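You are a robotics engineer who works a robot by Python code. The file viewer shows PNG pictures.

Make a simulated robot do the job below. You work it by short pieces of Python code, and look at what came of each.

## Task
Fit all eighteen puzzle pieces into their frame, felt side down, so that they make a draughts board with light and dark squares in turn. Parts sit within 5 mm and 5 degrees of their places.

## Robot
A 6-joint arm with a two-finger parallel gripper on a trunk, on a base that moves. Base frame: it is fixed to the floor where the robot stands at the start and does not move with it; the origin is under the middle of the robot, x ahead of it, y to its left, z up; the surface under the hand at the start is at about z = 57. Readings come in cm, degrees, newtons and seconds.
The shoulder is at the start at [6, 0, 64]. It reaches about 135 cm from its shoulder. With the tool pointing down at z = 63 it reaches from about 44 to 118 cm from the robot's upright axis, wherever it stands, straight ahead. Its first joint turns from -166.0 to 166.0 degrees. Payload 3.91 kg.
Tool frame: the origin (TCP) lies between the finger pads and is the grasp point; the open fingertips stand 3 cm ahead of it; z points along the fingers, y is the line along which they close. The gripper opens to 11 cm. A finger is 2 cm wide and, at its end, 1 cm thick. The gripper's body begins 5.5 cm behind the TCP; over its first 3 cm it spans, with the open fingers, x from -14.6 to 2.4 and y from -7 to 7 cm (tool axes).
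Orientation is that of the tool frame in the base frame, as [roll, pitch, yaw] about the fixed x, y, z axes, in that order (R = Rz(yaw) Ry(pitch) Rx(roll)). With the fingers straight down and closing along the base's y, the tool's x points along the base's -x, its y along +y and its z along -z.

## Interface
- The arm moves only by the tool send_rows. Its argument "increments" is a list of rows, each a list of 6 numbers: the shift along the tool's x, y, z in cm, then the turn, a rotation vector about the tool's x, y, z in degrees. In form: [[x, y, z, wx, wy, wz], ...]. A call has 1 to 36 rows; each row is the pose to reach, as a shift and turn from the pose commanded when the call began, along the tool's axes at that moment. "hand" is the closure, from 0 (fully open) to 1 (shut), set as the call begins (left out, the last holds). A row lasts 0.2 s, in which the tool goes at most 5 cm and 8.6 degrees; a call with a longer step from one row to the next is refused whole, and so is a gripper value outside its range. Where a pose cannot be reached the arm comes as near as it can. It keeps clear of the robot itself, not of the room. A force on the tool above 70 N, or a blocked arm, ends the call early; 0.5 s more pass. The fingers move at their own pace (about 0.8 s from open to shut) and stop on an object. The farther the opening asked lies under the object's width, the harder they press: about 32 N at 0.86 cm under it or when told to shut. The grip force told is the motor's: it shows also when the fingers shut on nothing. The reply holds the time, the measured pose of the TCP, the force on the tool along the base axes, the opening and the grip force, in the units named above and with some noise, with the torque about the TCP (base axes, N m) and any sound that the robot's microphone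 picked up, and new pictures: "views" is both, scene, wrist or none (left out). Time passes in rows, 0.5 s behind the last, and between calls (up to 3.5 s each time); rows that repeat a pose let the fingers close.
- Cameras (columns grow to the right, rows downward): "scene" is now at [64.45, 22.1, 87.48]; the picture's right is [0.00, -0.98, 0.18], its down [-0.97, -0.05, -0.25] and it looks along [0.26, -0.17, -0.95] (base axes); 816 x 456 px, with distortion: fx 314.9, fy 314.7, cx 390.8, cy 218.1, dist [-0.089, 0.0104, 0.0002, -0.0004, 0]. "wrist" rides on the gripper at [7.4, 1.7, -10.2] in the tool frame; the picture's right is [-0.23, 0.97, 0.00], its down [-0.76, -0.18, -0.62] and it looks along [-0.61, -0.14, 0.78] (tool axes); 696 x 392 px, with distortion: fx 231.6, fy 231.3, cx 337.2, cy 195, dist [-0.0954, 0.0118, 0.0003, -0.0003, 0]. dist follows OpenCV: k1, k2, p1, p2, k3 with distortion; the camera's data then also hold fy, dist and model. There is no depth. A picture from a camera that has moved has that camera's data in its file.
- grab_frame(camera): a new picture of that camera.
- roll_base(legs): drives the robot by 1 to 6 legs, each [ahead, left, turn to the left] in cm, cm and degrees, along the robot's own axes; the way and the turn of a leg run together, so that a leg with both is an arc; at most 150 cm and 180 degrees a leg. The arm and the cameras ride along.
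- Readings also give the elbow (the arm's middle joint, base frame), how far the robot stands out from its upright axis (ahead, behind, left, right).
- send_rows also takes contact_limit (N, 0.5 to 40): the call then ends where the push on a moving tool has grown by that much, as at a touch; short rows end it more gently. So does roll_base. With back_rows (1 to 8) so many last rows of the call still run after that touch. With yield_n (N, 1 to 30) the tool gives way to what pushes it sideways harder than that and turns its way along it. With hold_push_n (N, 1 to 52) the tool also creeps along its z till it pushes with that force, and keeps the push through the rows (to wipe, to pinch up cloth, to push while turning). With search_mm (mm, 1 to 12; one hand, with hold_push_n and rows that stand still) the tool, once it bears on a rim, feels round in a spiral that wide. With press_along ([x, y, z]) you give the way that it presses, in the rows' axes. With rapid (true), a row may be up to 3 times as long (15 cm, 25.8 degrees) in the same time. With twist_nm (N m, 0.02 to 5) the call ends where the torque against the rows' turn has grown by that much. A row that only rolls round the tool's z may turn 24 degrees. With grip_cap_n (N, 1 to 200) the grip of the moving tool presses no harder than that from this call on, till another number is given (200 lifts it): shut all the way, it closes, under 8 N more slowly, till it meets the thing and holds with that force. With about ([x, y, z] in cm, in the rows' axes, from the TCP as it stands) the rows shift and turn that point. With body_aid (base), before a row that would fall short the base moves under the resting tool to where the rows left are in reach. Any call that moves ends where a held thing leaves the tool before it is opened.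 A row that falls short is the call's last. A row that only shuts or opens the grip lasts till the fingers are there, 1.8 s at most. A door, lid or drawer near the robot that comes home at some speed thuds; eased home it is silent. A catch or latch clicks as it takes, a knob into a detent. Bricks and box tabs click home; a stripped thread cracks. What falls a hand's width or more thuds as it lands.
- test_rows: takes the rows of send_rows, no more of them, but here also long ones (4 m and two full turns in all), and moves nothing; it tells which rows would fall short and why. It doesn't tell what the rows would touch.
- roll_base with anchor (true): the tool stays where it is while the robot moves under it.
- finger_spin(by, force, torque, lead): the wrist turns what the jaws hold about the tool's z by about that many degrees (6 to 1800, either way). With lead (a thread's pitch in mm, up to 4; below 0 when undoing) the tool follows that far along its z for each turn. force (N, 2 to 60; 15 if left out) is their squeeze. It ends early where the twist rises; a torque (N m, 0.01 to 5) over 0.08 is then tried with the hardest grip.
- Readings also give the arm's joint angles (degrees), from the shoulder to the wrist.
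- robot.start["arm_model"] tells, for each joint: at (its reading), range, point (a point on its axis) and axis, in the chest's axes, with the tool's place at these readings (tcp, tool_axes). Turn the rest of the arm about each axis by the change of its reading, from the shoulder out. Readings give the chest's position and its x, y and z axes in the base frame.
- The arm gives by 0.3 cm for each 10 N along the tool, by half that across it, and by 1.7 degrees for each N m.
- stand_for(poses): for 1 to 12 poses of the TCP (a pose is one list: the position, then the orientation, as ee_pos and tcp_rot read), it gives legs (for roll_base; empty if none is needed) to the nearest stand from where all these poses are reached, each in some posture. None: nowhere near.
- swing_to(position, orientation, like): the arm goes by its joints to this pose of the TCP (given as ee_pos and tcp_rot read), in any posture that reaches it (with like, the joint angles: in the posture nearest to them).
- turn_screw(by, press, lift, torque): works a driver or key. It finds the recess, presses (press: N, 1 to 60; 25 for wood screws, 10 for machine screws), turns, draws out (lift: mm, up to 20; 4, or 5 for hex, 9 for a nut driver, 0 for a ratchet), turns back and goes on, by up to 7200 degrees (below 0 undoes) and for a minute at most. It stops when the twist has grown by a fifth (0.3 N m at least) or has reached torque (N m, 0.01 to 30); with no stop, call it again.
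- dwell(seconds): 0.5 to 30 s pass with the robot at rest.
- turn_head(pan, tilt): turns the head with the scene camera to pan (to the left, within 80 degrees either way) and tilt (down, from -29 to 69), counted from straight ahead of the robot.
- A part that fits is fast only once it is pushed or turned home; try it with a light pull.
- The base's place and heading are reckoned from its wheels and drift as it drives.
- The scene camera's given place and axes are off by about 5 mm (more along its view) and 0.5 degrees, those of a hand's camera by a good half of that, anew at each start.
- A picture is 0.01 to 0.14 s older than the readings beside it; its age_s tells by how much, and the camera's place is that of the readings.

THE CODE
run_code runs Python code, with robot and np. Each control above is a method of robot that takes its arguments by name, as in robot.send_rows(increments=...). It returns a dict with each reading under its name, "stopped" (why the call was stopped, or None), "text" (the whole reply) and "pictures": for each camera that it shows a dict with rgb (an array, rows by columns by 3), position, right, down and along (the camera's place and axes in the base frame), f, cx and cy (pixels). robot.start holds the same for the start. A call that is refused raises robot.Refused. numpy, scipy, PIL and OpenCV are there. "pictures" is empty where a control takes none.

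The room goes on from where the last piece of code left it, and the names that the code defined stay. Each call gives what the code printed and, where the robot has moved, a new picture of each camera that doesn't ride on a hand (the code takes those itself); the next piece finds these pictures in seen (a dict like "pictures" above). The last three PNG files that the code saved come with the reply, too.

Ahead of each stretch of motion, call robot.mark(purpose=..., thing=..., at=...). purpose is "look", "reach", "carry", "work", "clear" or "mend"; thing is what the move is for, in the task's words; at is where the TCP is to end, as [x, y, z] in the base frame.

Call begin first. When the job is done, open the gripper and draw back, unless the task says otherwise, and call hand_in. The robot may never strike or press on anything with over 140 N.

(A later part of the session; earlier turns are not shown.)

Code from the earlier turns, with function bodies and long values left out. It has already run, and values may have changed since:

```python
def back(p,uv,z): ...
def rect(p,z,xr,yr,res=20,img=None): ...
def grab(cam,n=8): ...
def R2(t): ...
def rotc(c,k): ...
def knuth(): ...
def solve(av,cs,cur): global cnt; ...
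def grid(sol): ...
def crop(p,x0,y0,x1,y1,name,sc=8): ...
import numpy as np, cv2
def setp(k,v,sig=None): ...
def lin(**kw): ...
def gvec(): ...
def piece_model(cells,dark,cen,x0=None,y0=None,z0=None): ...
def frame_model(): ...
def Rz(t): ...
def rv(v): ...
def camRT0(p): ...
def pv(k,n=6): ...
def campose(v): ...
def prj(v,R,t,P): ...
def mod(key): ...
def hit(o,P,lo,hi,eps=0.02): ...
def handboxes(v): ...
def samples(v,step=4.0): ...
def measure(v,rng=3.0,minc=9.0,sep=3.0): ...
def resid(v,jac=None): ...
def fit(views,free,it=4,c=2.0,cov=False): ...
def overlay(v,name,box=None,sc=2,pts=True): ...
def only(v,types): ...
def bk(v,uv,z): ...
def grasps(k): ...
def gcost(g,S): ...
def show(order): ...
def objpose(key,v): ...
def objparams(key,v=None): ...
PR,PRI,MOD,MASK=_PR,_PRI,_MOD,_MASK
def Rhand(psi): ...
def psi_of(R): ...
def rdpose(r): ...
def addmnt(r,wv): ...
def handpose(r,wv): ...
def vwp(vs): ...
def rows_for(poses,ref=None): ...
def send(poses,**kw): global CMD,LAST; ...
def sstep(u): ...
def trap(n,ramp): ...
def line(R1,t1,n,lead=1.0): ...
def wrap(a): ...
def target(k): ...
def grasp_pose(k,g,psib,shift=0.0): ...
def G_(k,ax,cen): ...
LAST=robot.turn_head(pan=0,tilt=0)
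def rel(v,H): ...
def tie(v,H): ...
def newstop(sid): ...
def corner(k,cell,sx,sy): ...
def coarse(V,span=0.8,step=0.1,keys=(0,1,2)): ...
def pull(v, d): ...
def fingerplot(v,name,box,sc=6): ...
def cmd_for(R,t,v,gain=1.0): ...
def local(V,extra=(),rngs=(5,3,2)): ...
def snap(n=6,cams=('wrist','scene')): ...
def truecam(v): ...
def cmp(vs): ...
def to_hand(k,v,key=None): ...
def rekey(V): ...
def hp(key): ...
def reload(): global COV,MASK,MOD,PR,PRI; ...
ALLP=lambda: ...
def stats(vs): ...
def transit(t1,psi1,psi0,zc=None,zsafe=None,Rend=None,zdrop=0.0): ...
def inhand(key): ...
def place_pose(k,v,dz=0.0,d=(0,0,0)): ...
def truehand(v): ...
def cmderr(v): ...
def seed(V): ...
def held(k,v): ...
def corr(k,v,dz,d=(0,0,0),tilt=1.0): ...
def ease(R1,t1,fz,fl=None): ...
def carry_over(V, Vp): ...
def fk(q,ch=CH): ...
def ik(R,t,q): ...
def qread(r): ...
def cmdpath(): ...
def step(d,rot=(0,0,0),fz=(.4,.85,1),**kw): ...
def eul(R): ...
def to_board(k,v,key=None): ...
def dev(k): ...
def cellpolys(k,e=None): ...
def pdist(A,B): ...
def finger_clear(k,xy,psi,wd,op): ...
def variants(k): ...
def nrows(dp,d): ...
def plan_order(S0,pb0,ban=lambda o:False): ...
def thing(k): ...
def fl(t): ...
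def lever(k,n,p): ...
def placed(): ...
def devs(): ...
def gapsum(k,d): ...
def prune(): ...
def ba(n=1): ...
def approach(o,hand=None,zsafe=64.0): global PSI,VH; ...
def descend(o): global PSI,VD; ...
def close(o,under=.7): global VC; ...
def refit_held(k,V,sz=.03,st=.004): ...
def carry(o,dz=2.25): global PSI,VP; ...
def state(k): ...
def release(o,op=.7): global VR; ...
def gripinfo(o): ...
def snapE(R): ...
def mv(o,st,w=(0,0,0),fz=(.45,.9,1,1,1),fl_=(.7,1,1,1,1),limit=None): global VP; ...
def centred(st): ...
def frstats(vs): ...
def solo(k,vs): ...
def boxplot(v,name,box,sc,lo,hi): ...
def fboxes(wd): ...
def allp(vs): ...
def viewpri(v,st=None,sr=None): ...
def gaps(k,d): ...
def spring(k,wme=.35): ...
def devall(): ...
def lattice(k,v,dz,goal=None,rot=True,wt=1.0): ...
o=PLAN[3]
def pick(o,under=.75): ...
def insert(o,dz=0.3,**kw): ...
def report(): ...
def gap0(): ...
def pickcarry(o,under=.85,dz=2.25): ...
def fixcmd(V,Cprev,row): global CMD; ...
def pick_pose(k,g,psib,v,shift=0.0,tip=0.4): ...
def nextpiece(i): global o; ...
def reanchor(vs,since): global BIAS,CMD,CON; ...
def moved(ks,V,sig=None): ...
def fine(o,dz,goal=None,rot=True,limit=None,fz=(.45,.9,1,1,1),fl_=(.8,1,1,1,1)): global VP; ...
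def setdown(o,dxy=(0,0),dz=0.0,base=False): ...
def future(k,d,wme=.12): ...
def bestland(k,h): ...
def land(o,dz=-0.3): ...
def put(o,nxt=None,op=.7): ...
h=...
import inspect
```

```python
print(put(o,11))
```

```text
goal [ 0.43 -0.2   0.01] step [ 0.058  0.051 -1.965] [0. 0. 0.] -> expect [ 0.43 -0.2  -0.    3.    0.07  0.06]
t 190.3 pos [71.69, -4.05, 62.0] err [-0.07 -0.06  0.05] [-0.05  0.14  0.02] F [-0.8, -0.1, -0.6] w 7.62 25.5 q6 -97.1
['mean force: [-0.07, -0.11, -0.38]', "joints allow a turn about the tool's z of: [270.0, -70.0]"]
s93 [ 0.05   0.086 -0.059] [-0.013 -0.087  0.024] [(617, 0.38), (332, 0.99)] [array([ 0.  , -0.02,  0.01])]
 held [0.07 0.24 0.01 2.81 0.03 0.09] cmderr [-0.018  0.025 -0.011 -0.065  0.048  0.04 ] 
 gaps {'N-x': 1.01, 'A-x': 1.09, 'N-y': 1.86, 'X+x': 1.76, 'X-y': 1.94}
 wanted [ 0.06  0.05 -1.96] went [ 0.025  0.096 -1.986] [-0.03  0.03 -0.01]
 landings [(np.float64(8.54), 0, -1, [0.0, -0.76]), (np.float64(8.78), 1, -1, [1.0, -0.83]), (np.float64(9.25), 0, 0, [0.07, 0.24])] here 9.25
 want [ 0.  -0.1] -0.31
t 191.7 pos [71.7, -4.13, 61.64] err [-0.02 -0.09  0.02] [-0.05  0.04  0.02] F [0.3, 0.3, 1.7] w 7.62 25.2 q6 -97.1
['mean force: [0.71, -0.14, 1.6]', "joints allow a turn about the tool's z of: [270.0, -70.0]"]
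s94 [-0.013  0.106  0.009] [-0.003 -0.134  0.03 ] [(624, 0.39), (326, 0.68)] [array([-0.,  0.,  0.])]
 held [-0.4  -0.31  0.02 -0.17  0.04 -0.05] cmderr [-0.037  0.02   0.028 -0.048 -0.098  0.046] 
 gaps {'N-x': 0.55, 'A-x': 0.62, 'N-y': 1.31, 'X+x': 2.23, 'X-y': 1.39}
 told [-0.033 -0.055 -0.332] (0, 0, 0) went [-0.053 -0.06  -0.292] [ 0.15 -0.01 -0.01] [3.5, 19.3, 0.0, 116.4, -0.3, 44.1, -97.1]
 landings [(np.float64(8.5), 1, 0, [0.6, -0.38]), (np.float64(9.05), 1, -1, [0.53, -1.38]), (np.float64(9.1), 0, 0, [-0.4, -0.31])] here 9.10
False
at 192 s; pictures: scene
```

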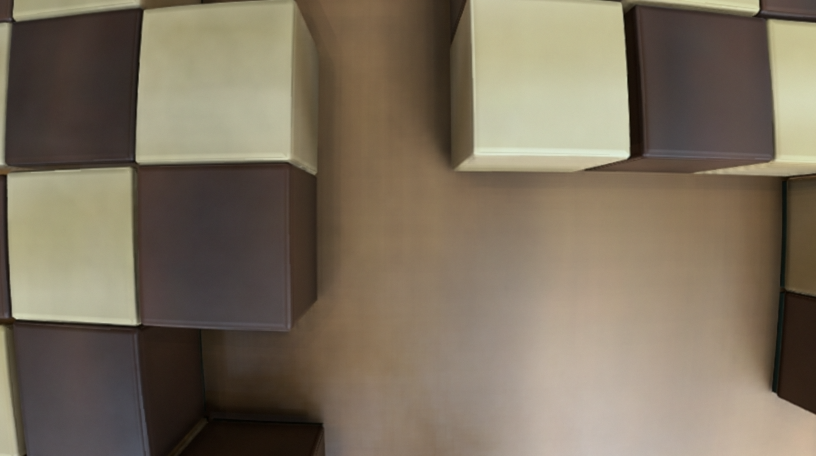

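```python
h=setdown(o,(0.9,-0.1),-0.1); print(future('P',h[:3]))
```

```text
want [ 0.09 -0.  ] 0.01
t 193.1 pos [71.75, -4.14, 61.64] err [-0.01 -0.13 -0.01] [-0.05  0.04  0.02] F [-1.5, 0.2, 0.9] w 7.62 25.4 q6 -97.1
['mean force: [-0.93, 0.26, 0.85]', "joints allow a turn about the tool's z of: [270.0, -70.0]"]
s95 [-0.002  0.106  0.014] [ 0.022 -0.06   0.021] [(637, 0.37), (318, 0.69)] [array([-0.01,  0.  , -0.  ])]
 held [ 0.15 -0.44  0.01 -0.1   0.07  0.02] cmderr [-0.015 -0.027  0.009 -0.024 -0.024  0.037] 
 gaps {'N-x': 1.09, 'A-x': 1.17, 'N-y': 1.18, 'X+x': 1.68, 'X-y': 1.26}
 told [0.038 0.036 0.025] (0, 0, 0) went [ 0.061 -0.011  0.005] [-0.07 -0.03  0.01] [3.5, 19.3, 0.0, 116.3, -0.3, 44.2, -97.1]
8.48937909914967
at 193 s; pictures: scene
```

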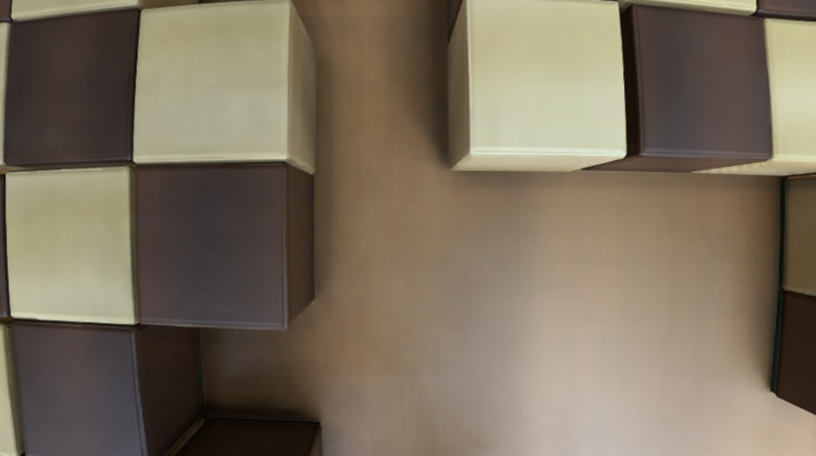

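```python
release(o); ba(); devall(); nextpiece(11)
```

```text
t 193.7 pos [71.72, -4.16, 61.61] err [-0.04 -0.15 -0.04] [-0.05  0.14  0.02] F [0.5, 0.4, 0.3] w 8.45 0.2 q6 -97.2
['mean force: [-0.16, 0.35, 0.32]', "joints allow a turn about the tool's z of: [270.0, -70.0]"]
s96 [0.001 0.107 0.012] [ 0.042 -0.135  0.026] [(629, 0.39), (321, 0.74)] [array([-0.01, -0.  , -0.  ])]
 placed [ 0.19 -0.53  0.05] {'N-x': 1.17, 'A-x': 1.21, 'N-y': 1.08, 'X+x': 1.64, 'X-y': 1.19}
A[-0.06, -0.9, -0.08] E[-0.29, 0.01, -0.19] F[0.37, 0.05, 0.48] G[-0.42, 0.27, -0.03] H[-0.54, -0.71, 0.22] I[0.6, 0.48, -0.0] J[0.41, -0.65, -0.02] K[0.06, -1.15, -0.17] N[0.11, -0.75, 0.24] P[0.22, -0.55, 0.05] Q[0.37, -0.44, -0.12] X[0.92, -0.74, 0.03]
next C cat 1
t 197.9 pos [85.18, 33.63, 63.79] err [-0.06 -0.09 -0.01] [-0.26  0.01 -0.18] F [0.5, 0.1, 0.0] w 8.45 0.0 q6 -69.3
["joints allow a turn about the tool's z of: [240.0, -100.0]"]
s97 [-0.026  0.058 -0.065] [-0.087 -0.047  0.08 ] [(339, 0.28), (118, 0.43)] [array([ 0.  , -0.  , -0.01])]
s97 [-0.018  0.056 -0.07 ] [-0.062 -0.039  0.084] [(339, 0.29), (118, 0.42)] [array([ 0.  , -0.01, -0.01])]
cmderr [-0.073 -0.03  -0.076 -0.323 -0.032 -0.096]
at 198 s; pictures: scene, a.png
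```

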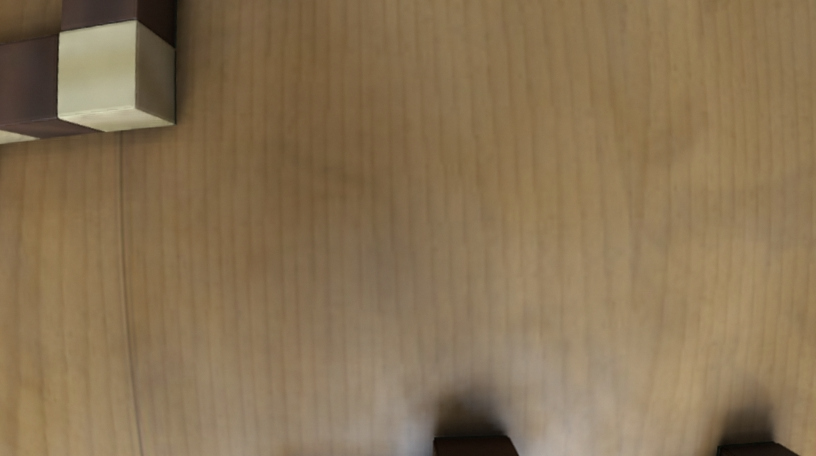

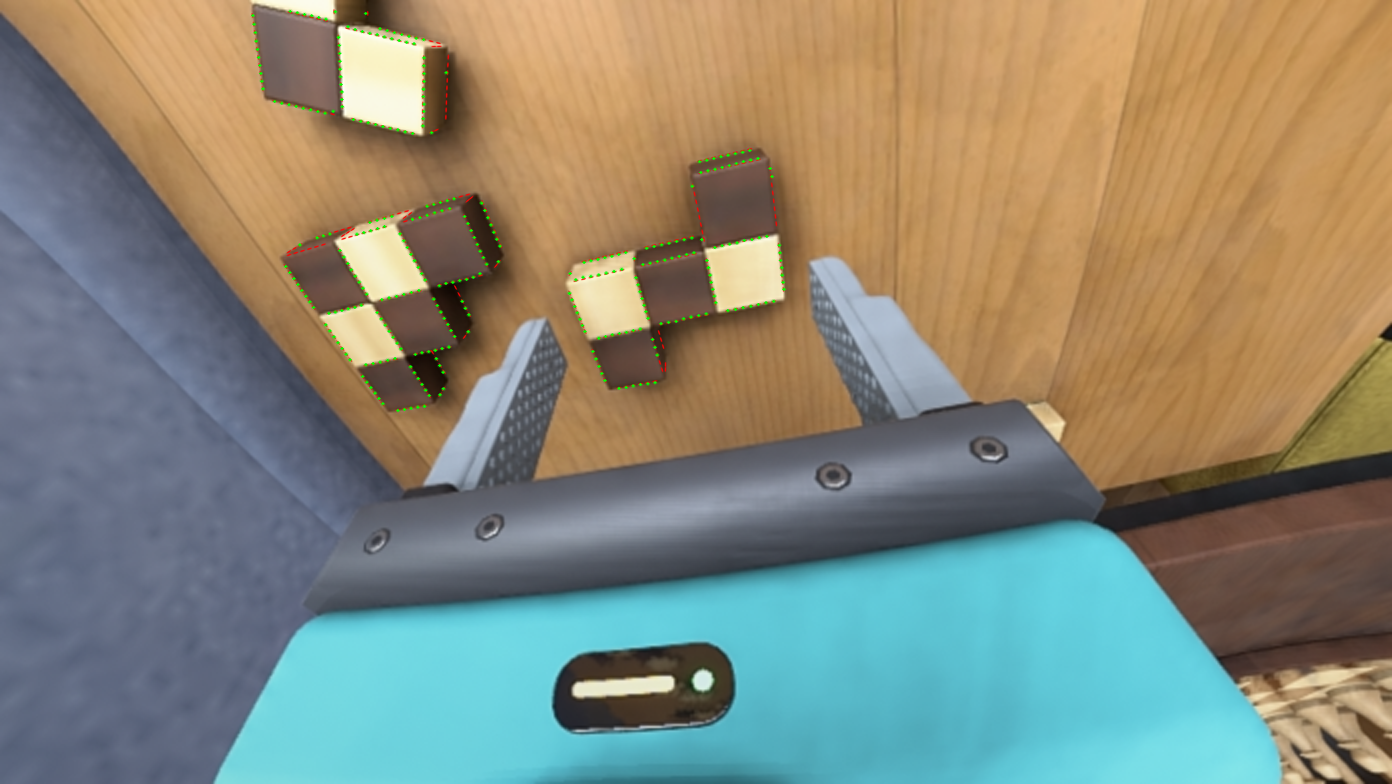

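```python
pickcarry(o,.8)
```

```text
step [ 0.1  0.  -2.6] [ 0.  -0.5  0. ]
t 199.7 pos [85.4, 33.85, 61.08] err [ 0.06  0.13 -0.12] [-0.47  0.1  -0.08] F [1.1, 0.6, 0.5] w 9.13 0.0 q6 -69.8
["joints allow a turn about the tool's z of: [240.0, -100.0]"]
s98 [-0.063 -0.155  0.028] [ 0.002 -0.045 -0.027] [(387, 0.32), (40, 1.02)] [array([-0.01, -0.02, -0.01])]
 off (tool axes) [-0.    0.08  0.03] [ 0.15 -0.    0.02]
t 200.7 pos [85.41, 33.81, 61.12] err [ 0.07  0.09 -0.08] [ 0.03  0.22 -0.18] F [-0.6, -0.5, -1.0] w 7.64 25.7 q6 -70.2
['mean force: [-0.08, -0.1, 0.03]', "joints allow a turn about the tool's z of: [240.0, -100.0]"]
s99 [-0.107 -0.188  0.018] [-0.082 -0.143  0.046] [(376, 0.33), (37, 0.53)] [array([ 0.01, -0.02, -0.02])]
 before [  0.043   0.019  -4.388 -89.991  -0.16    0.412] 
 in hand [  0.047  -0.004  -4.384 -89.949  -0.175   0.403]
 grip centre in tool [-0.047 -0.004  4.384]
t 205.2 pos [70.7, 9.07, 64.57] err [-0.02  0.   -0.01] [-0.28  0.04  0.02] F [-0.7, 0.2, -0.2] w 7.64 25.3 q6 4.3
["joints allow a turn about the tool's z of: [160.0, -170.0]"]
s100 [ 0.015 -0.076  0.014] [ 0.027 -0.034  0.048] [(733, 0.36), (306, 0.55)] [array([-0.  ,  0.01, -0.  ])]
 in hand [  0.053  -0.016  -4.367 -89.918  -0.172   0.225]
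 held [-0.17 -0.84 -0.05 22.64 -0.35 -0.21] cmderr [-0.002 -0.075  0.008 -0.257  0.007  0.066] 
 gaps {'E-x': 1.04, 'w+y': 1.86, 'E-y': 0.23, 'G+x': 0.73, 'G+y': 2.14}
 grip centre in tool [-0.053 -0.016  4.367]
A[-0.05, -0.91, -0.08] E[-0.28, 0.01, -0.21] F[0.37, 0.03, 0.49] G[-0.41, 0.26, -0.01] H[-0.53, -0.71, 0.22] I[0.61, 0.47, 0.0] J[0.42, -0.66, -0.02] K[0.06, -1.15, -0.17] N[0.12, -0.76, 0.24] P[0.24, -0.59, 0.09] Q[0.34, -0.46, -0.06] X[0.92, -0.74, 0.05]
 held [-0.16 -0.85 -0.04 22.65 -0.34 -0.21] cmderr [ 0.001 -0.073  0.009 -0.254  0.007  0.064] 
 gaps {'E-x': 1.02, 'w+y': 1.87, 'E-y': 0.22, 'G+x': 0.73, 'G+y': 2.13}
 goal [-0.29  0.23  0.16]
at 205 s; pictures: scene, a.png
```

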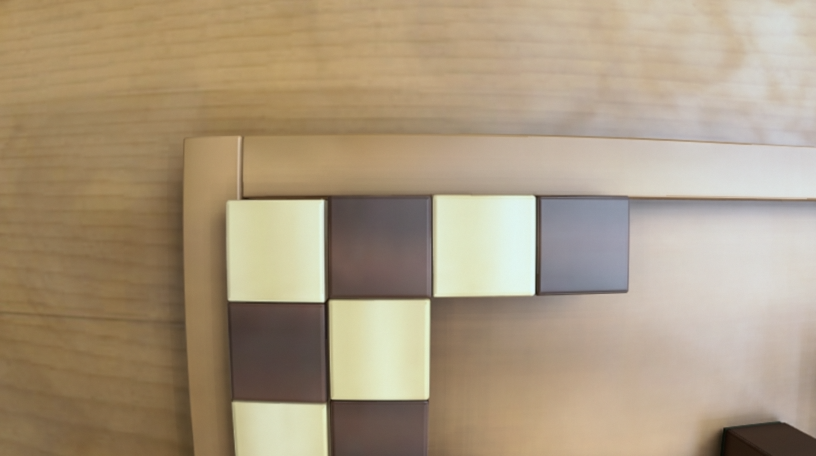

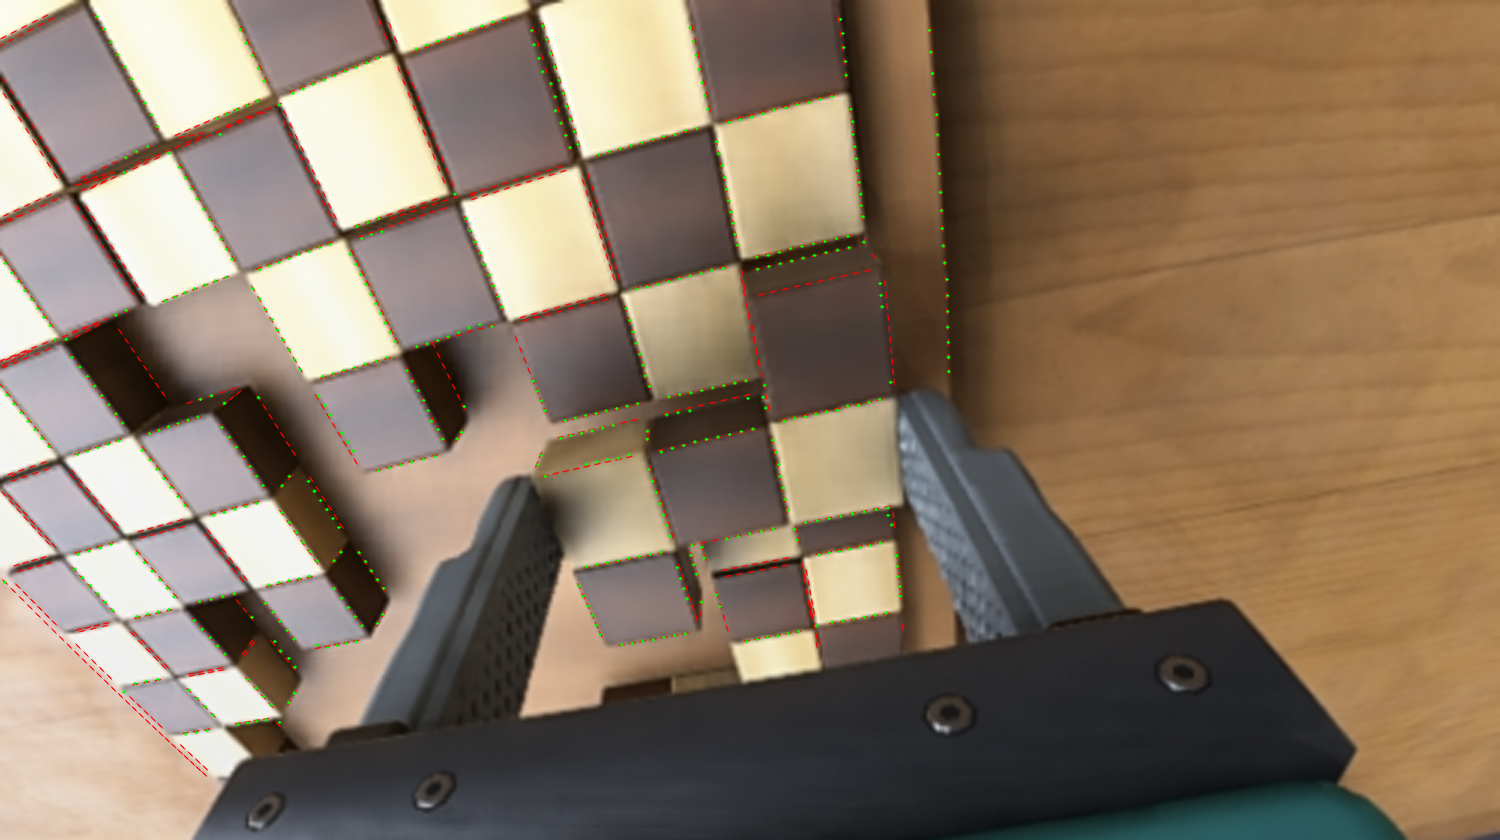

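```python
print(put(o,12))
```

```text
goal [-0.27 -0.07  0.04] step [-0.015  0.037 -1.965] [-0.5  0.   0. ] -> expect [-0.27 -0.07 -0.04  3.    0.16 -0.21]
t 207.1 pos [70.69, 8.86, 62.65] err [ 0.   -0.19  0.04] [-0.09  0.14 -0.03] F [-0.1, 0.0, -0.8] w 7.64 25.4 q6 3.7
['mean force: [0.21, -0.28, -0.34]', "joints allow a turn about the tool's z of: [170.0, -170.0]"]
s101 [-0.037  0.05  -0.053] [ 0.052 -0.034  0.023] [(682, 0.39), (260, 0.76)] [array([ 0.  ,  0.01, -0.01])]
 held [-0.95 -1.25 -0.06  2.77  0.18 -0.11] cmderr [-0.036 -0.142 -0.013 -0.034  0.101 -0.01 ] 
 gaps {'E-x': 0.25, 'w+y': 2.26, 'E-y': -0.17, 'G+x': 1.5, 'G+y': 2.53}
 wanted [-0.01  0.04 -1.96] went [-0.066 -0.085 -1.988] [-0.52  0.1   0.02]
 landings [(np.float64(7.39), 0, 2, [-0.81, 0.75]), (np.float64(7.43), 1, 2, [0.19, 0.68]), (np.float64(7.73), 0, 1, [-0.88, -0.25])] here 10.45
 want [0.  0.2] -0.31
t 209.0 pos [70.59, 9.08, 62.25] err [-0.05 -0.05 -0.03] [-0.19  0.13 -0.03] F [0.5, 0.7, 2.5] w 7.63 25.6 q6 3.9
['mean force: [0.57, 0.13, 0.47]', "joints allow a turn about the tool's z of: [160.0, -170.0]"]
s102 [ 0.019 -0.024  0.088] [ 0.084  0.033 -0.015] [(648, 0.4), (176, 1.08)] [array([-0.01, -0.06, -0.04])]
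 held [-1.34  0.18 -0.1   0.17  0.12 -0.05] cmderr [-0.029 -0.075  0.057 -0.102  0.162 -0.048] 
 gaps {'E-x': -0.12, 'w+y': 0.8, 'E-y': 1.29, 'G+x': 1.87, 'G+y': 1.11}
 told [-0.051  0.078 -0.33 ] (0, 0, 0) went [-0.044  0.146 -0.26 ] [0.06 0.07 0.04] [-7.9, 18.3, 0.0, 117.0, 0.3, 44.1, 3.9]
 landings [(np.float64(7.3), 1, 0, [-0.34, 0.11]), (np.float64(7.69), 1, 1, [-0.27, 1.11]), (np.float64(7.91), 0, 0, [-1.34, 0.18])] here 7.91
False
at 209 s; pictures: scene
```

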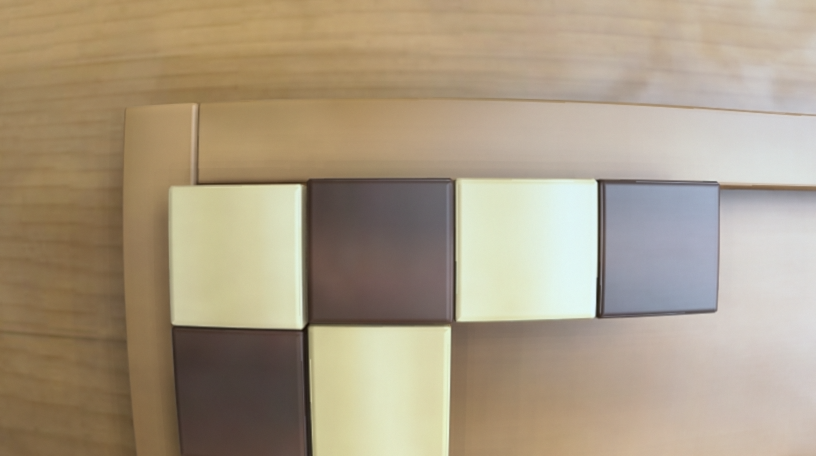

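```python
overlay(VP[0],'a.png',(100,0,600,280),3); overlay(VP[1],'b.png')
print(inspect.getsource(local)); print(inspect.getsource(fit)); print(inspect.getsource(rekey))
```

```text
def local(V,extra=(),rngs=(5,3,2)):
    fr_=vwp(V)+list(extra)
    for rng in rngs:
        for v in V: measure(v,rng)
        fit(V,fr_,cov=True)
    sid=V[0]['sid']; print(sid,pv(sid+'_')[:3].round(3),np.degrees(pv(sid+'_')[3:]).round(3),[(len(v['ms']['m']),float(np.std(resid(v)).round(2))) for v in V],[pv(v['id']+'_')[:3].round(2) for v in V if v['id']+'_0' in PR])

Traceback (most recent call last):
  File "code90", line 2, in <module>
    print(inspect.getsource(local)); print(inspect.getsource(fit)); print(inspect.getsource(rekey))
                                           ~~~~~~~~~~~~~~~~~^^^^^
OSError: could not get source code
at 209 s; pictures: a.png, b.png
```

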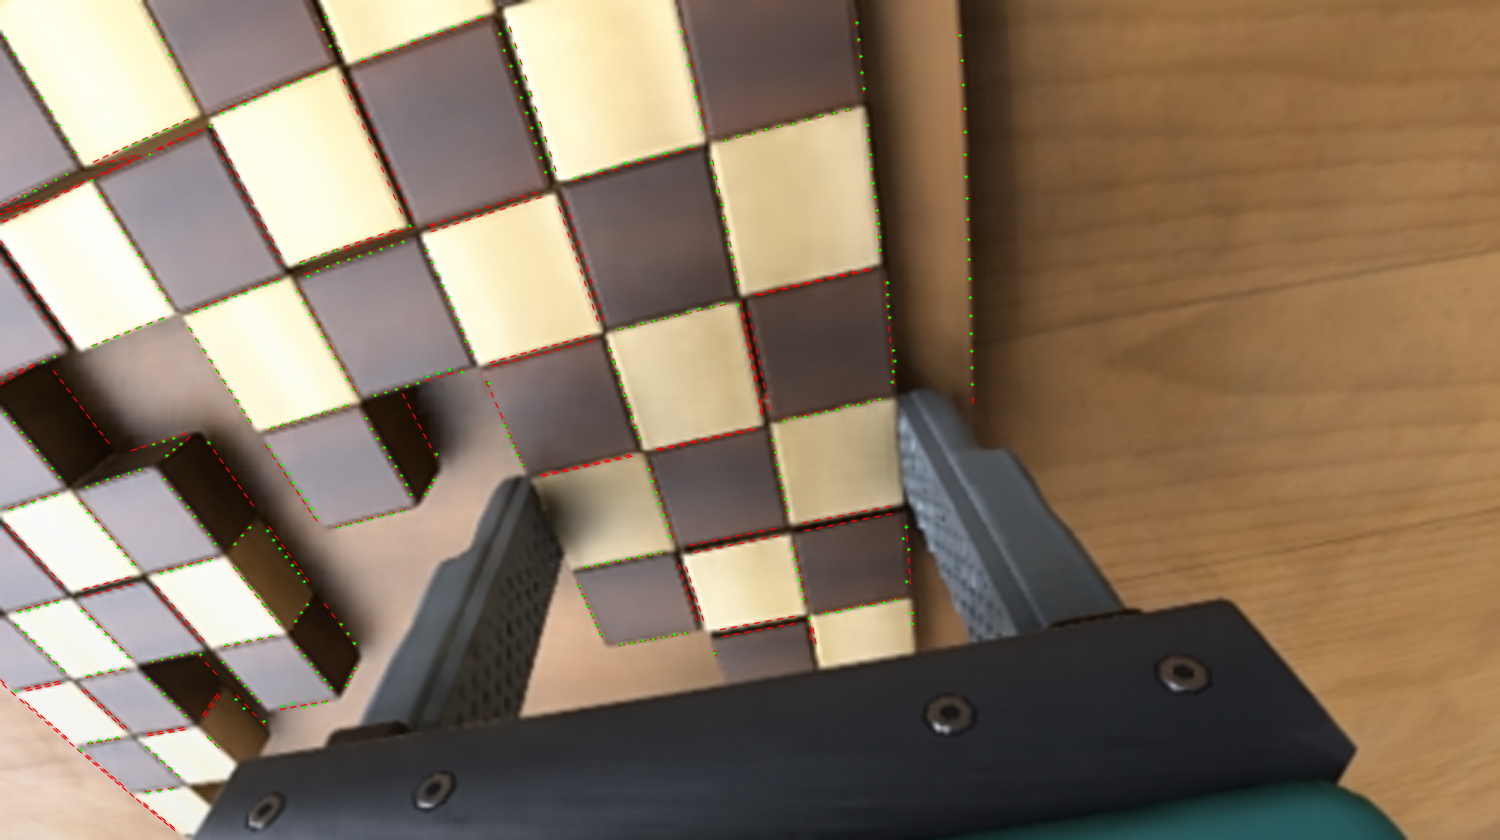

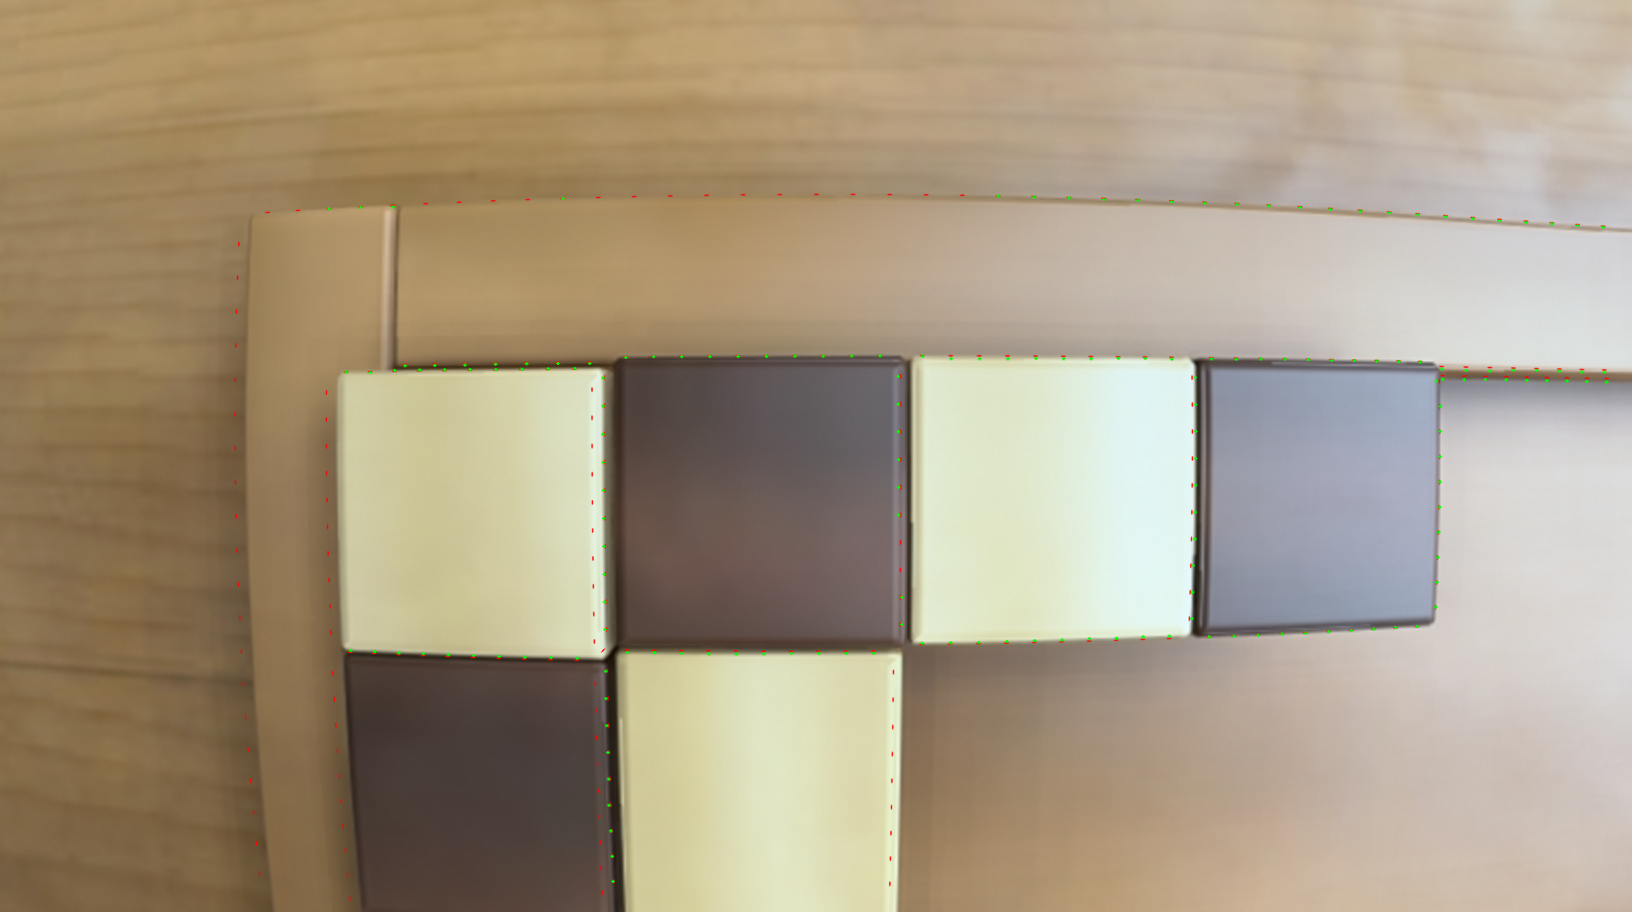

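```python
v=VP[1]
for i in range(6):
    if v['id']+'_%d'%i in PR: PR[v['id']+'_%d'%i]=0.0
fit([VP[0]],vwp([VP[0]]),cov=True)
local(VP,rngs=(10,8,5,3,2)); state('C'); overlay(VP[1],'b.png')
```

```text
s102 [ 0.018 -0.023  0.091] [ 0.089  0.025 -0.012] [(648, 0.4), (247, 0.89)] [array([-0.01,  0.01, -0.  ])]
 held [-1.34  0.19 -0.1   0.2   0.12 -0.06] cmderr [-0.03  -0.074  0.06  -0.097  0.154 -0.046] 
 gaps {'E-x': -0.12, 'w+y': 0.79, 'E-y': 1.3, 'G+x': 1.87, 'G+y': 1.1}
at 209 s; pictures: b.png
```

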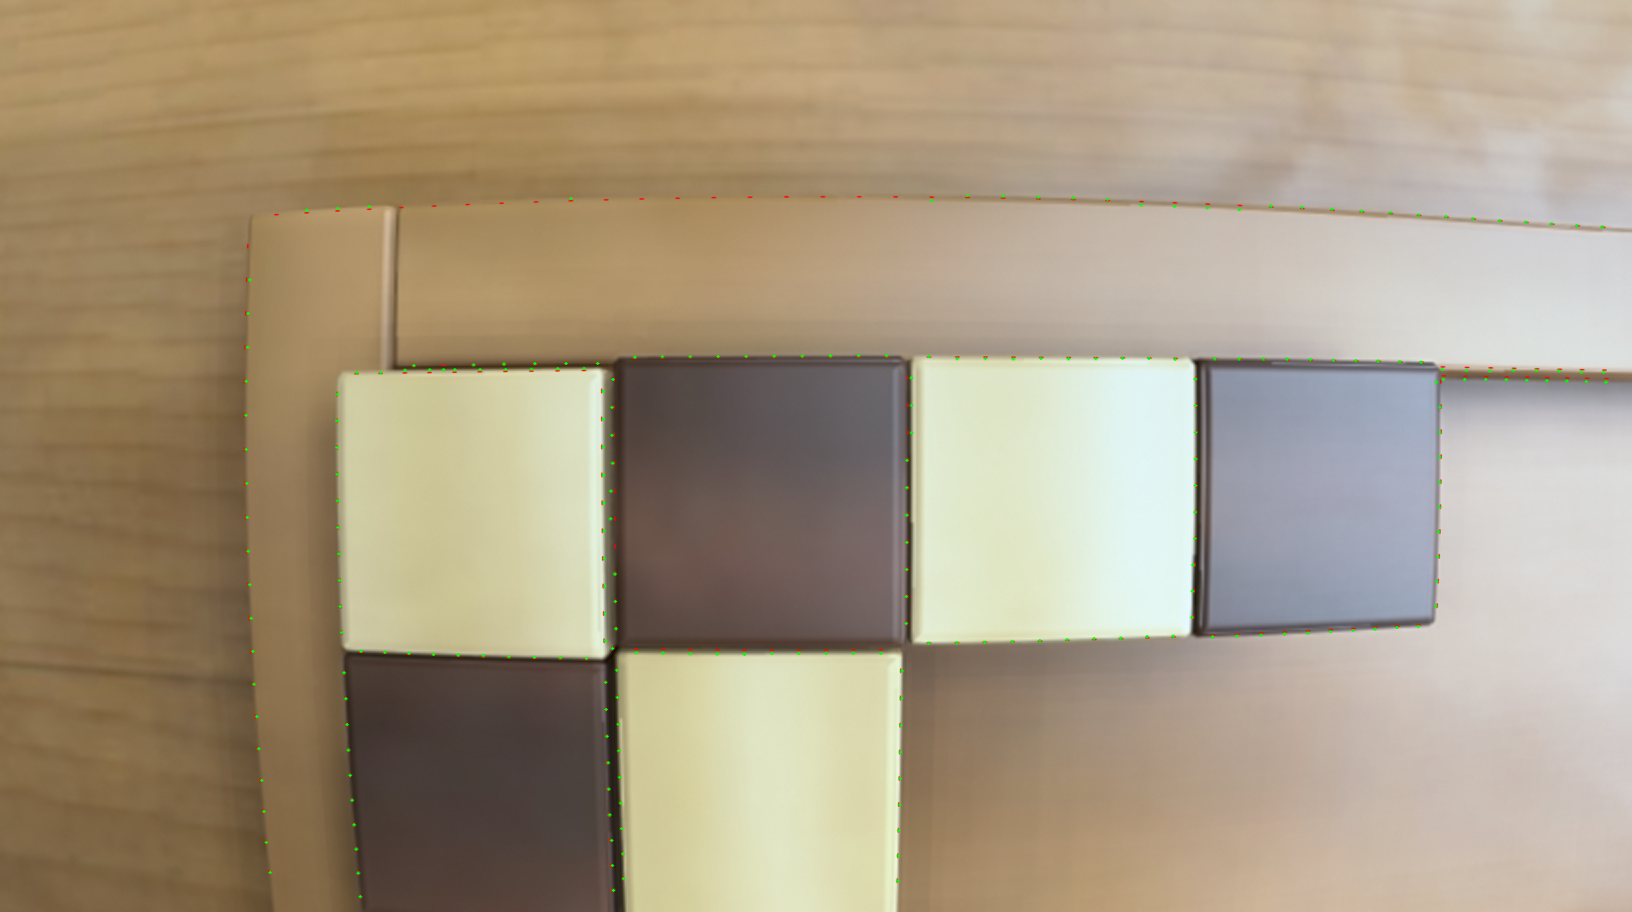

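```python
release(o); moved(['E','F','Q'],VR,.03); ba(); devall(); nextpiece(12)
```

```text
t 209.6 pos [70.48, 9.14, 62.17] err [-0.16  0.01 -0.11] [-0.19  0.23 -0.03] F [-0.6, 0.0, 0.3] w 8.47 0.0 q6 4.0
['mean force: [0.53, -0.26, 1.52]', "joints allow a turn about the tool's z of: [160.0, -170.0]"]
s103 [ 0.101 -0.052  0.026] [0.019 0.021 0.004] [(652, 0.44), (239, 0.84)] [array([-0.02,  0.01,  0.01])]
 placed [-1.35  0.18 -0.19] {'E-x': -0.07, 'w+y': 0.74, 'E-y': 1.35, 'G+x': 1.82, 'G+y': 1.13}
s103 [ 0.084 -0.057  0.026] [ 0.026 -0.042  0.054] [(659, 0.39), (238, 0.84)] [array([-0.  ,  0.01, -0.01])]
{'E': array([-0.69, -0.19, -0.19]), 'F': array([0.32, 0.1 , 0.67]), 'Q': array([ 0.11, -0.46,  0.01])}
A[-0.05, -0.91, -0.08] C[-1.58, 0.11, -0.11] E[-0.76, -0.25, -0.17] F[0.28, 0.07, 0.68] G[-0.42, 0.23, 0.0] H[-0.53, -0.7, 0.22] I[0.6, 0.46, 0.02] J[0.42, -0.66, -0.02] K[0.06, -1.15, -0.16] N[0.12, -0.77, 0.24] P[0.3, -0.65, 0.19] Q[0.07, -0.53, 0.03] X[0.92, -0.75, 0.11]
next O cat 0
t 213.3 pos [76.11, 50.8, 63.59] err [-0.06 -0.15 -0.2 ] [-0.05  0.08  0.02] F [-0.5, 0.6, -0.3] w 8.47 0.1 q6 120.7
["joints allow a turn about the tool's z of: [50.0, -290.0]"]
s104 [ 0.01  -0.009  0.033] [-0.086  0.053  0.212] [(88, 0.29), (65, 0.88)] [array([0.  , 0.01, 0.01])]
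s104 [0.03  0.063 0.047] [-0.03   0.018  0.048] [(88, 0.3), (65, 0.77)] [array([0.  , 0.01, 0.01])]
cmderr [-0.029 -0.087 -0.155 -0.077  0.094  0.068]
at 213 s; pictures: scene, a.png
```

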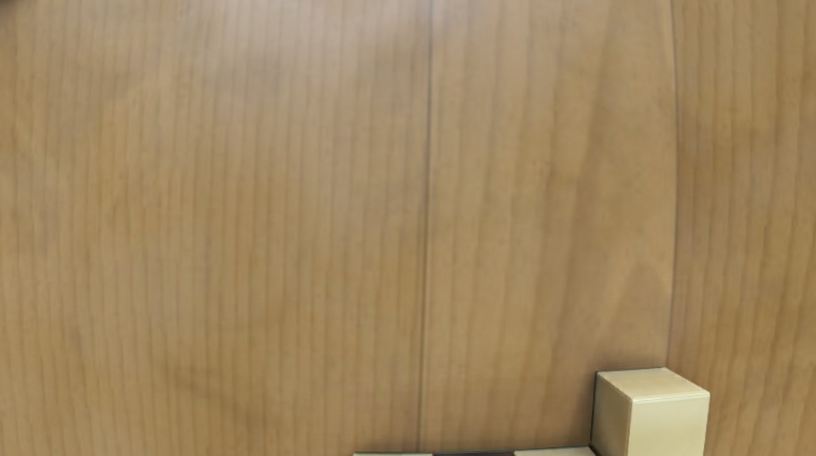

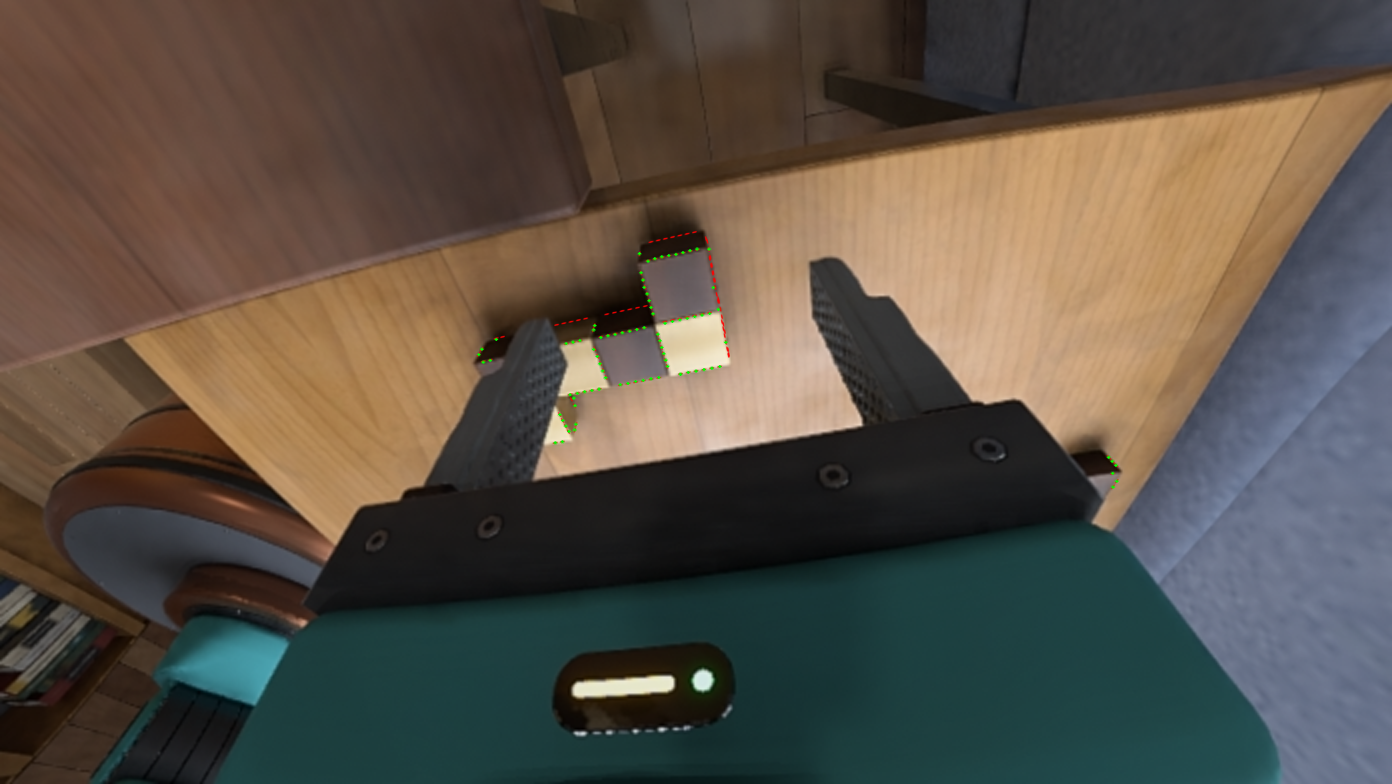

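```python
pickcarry(o,.85)
```

```text
step [ 0.1  0.1 -3.2] [-0.  0.  0.]
t 215.5 pos [76.27, 50.85, 60.42] err [ 0.   -0.2  -0.17] [-0.06  0.18  0.02] F [0.0, -0.6, -0.4] w 3.84 0.1 q6 120.7
["joints allow a turn about the tool's z of: [50.0, -290.0]"]
s105 [-0.043  0.233 -0.034] [ 0.048 -0.063 -0.095] [(85, 0.38), (21, 0.46)] [array([-0.  ,  0.01, -0.  ])]
 off (tool axes) [-0.08 -0.02 -0.01] [-0.03 -0.04  0.08]
t 216.5 pos [76.19, 51.12, 60.45] err [-0.08  0.07 -0.14] [-0.05  0.08  0.12] F [1.3, 0.9, 1.3] w 2.42 28.9 q6 120.8
['mean force: [0.33, 0.07, 0.42]', "joints allow a turn about the tool's z of: [50.0, -290.0]"]
s106 [-0.005 -0.042  0.048] [-0.008 -0.025 -0.031] [(82, 0.32), (21, 0.61)] [array([ 0.03,  0.  , -0.03])]
 before [ 2.666 -3.905 -3.749 89.757 -0.024  0.01 ] 
 in hand [ 2.63  -3.889 -3.751 89.855 -0.019  0.017]
 grip centre in tool [-0.04   0.018  3.751]
t 221.5 pos [73.94, 1.48, 63.91] err [ 0.03 -0.05 -0.04] [-0.05  0.18  0.12] F [-0.8, 0.5, -0.8] w 2.42 28.2 q6 86.7
["joints allow a turn about the tool's z of: [80.0, -260.0]"]
s107 [-0.029 -0.035  0.041] [ 0.041 -0.021  0.066] [(646, 0.28), (629, 0.62)] [array([ 0.01,  0.  , -0.01])]
 in hand [ 2.644 -3.896 -3.77  89.744 -0.132  0.232]
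 held [-0.26 -0.9   0.25 22.33  0.27  0.21] cmderr [ 0.002 -0.085  0.002 -0.013  0.156  0.186] 
 gaps {'A-x': 0.78, 'F-x': -0.05, 'P+x': 1.38, 'P-y': 0.67, 'F+y': 2.1}
 grip centre in tool [-0.061  0.015  3.769]
A[-0.05, -0.9, -0.08] C[-1.59, 0.19, -0.15] E[-0.74, -0.24, -0.15] F[0.24, 0.08, 0.7] G[-0.42, 0.23, -0.0] H[-0.53, -0.7, 0.22] I[0.61, 0.46, 0.02] J[0.44, -0.67, -0.01] K[0.05, -1.14, -0.16] N[0.12, -0.76, 0.24] P[0.25, -0.56, 0.16] Q[0.1, -0.48, 0.08] X[0.92, -0.75, 0.1]
 held [-0.28 -0.9   0.27 22.3   0.27  0.19] cmderr [ 0.003 -0.085  0.002 -0.015  0.153  0.179] 
 gaps {'A-x': 0.76, 'F-x': -0.04, 'P+x': 1.34, 'P-y': 0.54, 'F+y': 2.12}
 goal [ 0.24 -0.35 -0.06]
at 222 s; pictures: scene, a.png
```

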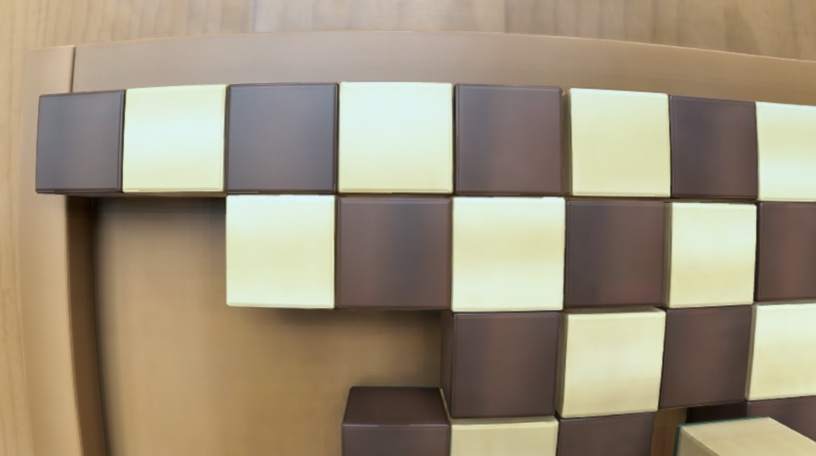

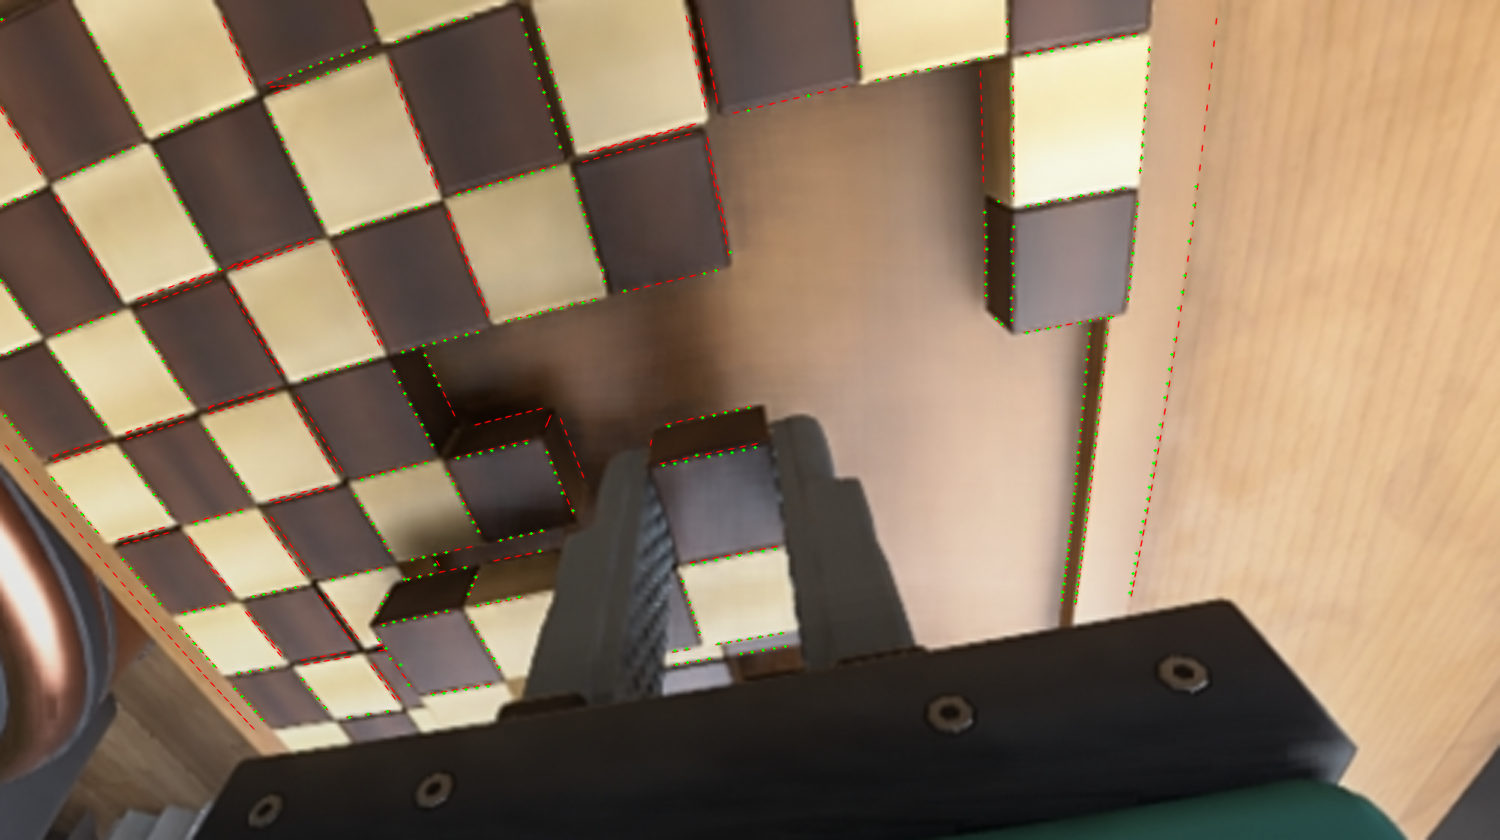

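```python
print(spring('O',2.5)[0]); h=insert(o,goal=(0.45,-0.2,0.0))
```

```text
[ 0.40662558 -0.1010654   0.03346283]
 goal [ 0.45 -0.2   0.  ] step [ 0.067  0.074 -1.93 ] [0. 0. 0.] -> expect [ 0.45 -0.2   0.27  3.    0.27  0.19]
t 223.5 pos [73.97, 1.45, 62.04] err [ 0.01 -0.09  0.03] [-0.14  0.05 -0.02] F [0.3, -0.2, -1.0] w 2.42 28.4 q6 86.8
['mean force: [-0.04, -0.06, -0.54]', "joints allow a turn about the tool's z of: [80.0, -260.0]"]
s108 [ 0.001  0.071 -0.024] [ 0.179 -0.015  0.067] [(661, 0.46), (370, 0.61)] [array([-0.  ,  0.  ,  0.01])]
 held [ 0.37 -0.15  0.27  2.93  0.31  0.19] cmderr [ 0.007 -0.017  0.005  0.038  0.032  0.044] 
 gaps {'A-x': 1.41, 'F-x': 0.61, 'P+x': 0.69, 'P-y': 1.29, 'F+y': 1.37}
 wanted [ 0.07  0.07 -1.93] went [ 0.059  0.077 -1.934] [-0.    0.04 -0.01]
at 224 s; pictures: scene
```

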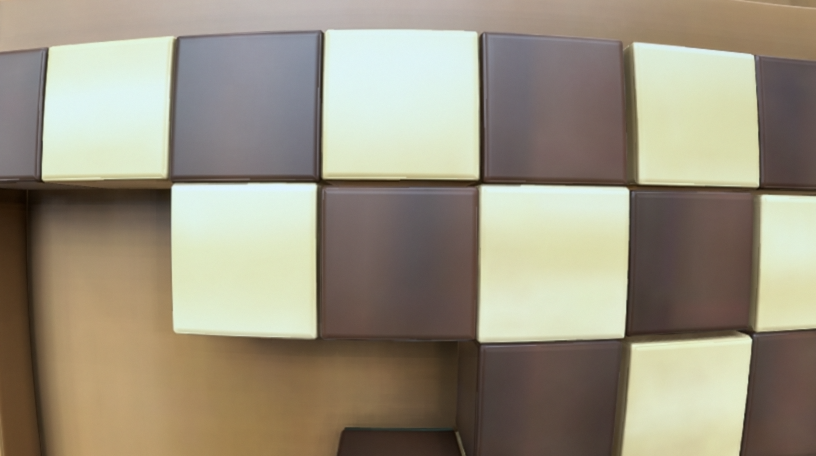

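```python
h=setdown(o,(-1.3,0),1.8); moved(['F'],VP,.1); state('O'); devall()
```

```text
want [-0.13 -0.01] -0.11
t 224.9 pos [73.65, 1.4, 61.98] err [-0.18 -0.13  0.09] [-0.14  0.05 -0.02] F [0.8, 0.6, 0.1] w 2.42 28.7 q6 86.8
['mean force: [0.54, 0.14, -0.03]', "joints allow a turn about the tool's z of: [80.0, -260.0]"]
s109 [ 0.115  0.102 -0.085] [ 0.177 -0.014  0.07 ] [(631, 0.58), (358, 0.58)] [array([0.01, 0.  , 0.01])]
 held [-1.7  -0.21  0.28  1.73  0.31  0.19] cmderr [-0.061 -0.031  0.003  0.035  0.032  0.047] 
 gaps {'A-x': -0.66, 'F-x': -1.46, 'P+x': 2.75, 'P-y': 1.22, 'F+y': 1.44}
 told [-0.138 -0.006 -0.118] (0, 0, 0) went [-0.206 -0.019 -0.121] [ 0. -0. -0.] [-1.3, 20.6, 0.0, 113.9, 0.1, 45.3, 86.8]
s109 [ 0.113  0.101 -0.079] [ 0.159 -0.031  0.069] [(638, 0.48), (357, 0.6)] [array([ 0.01,  0.  , -0.  ])]
{'F': array([-0.88, -0.1 , -0.22])}
 held [-1.71 -0.22  0.28  1.79  0.29  0.17] cmderr [-0.063 -0.031  0.009  0.017  0.015  0.046] 
 gaps {'A-x': -0.67, 'F-x': 0.19, 'P+x': 2.76, 'P-y': 1.21, 'F+y': 0.96}
A[-0.05, -0.9, -0.08] C[-1.59, 0.19, -0.15] E[-0.74, -0.24, -0.15] F[-0.88, -0.1, -0.22] G[-0.42, 0.23, -0.0] H[-0.53, -0.7, 0.22] I[0.61, 0.46, 0.02] J[0.44, -0.67, -0.01] K[0.05, -1.14, -0.16] N[0.12, -0.76, 0.24] P[0.25, -0.56, 0.16] Q[0.1, -0.48, 0.08] X[0.92, -0.75, 0.1]
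at 225 s; pictures: scene
```

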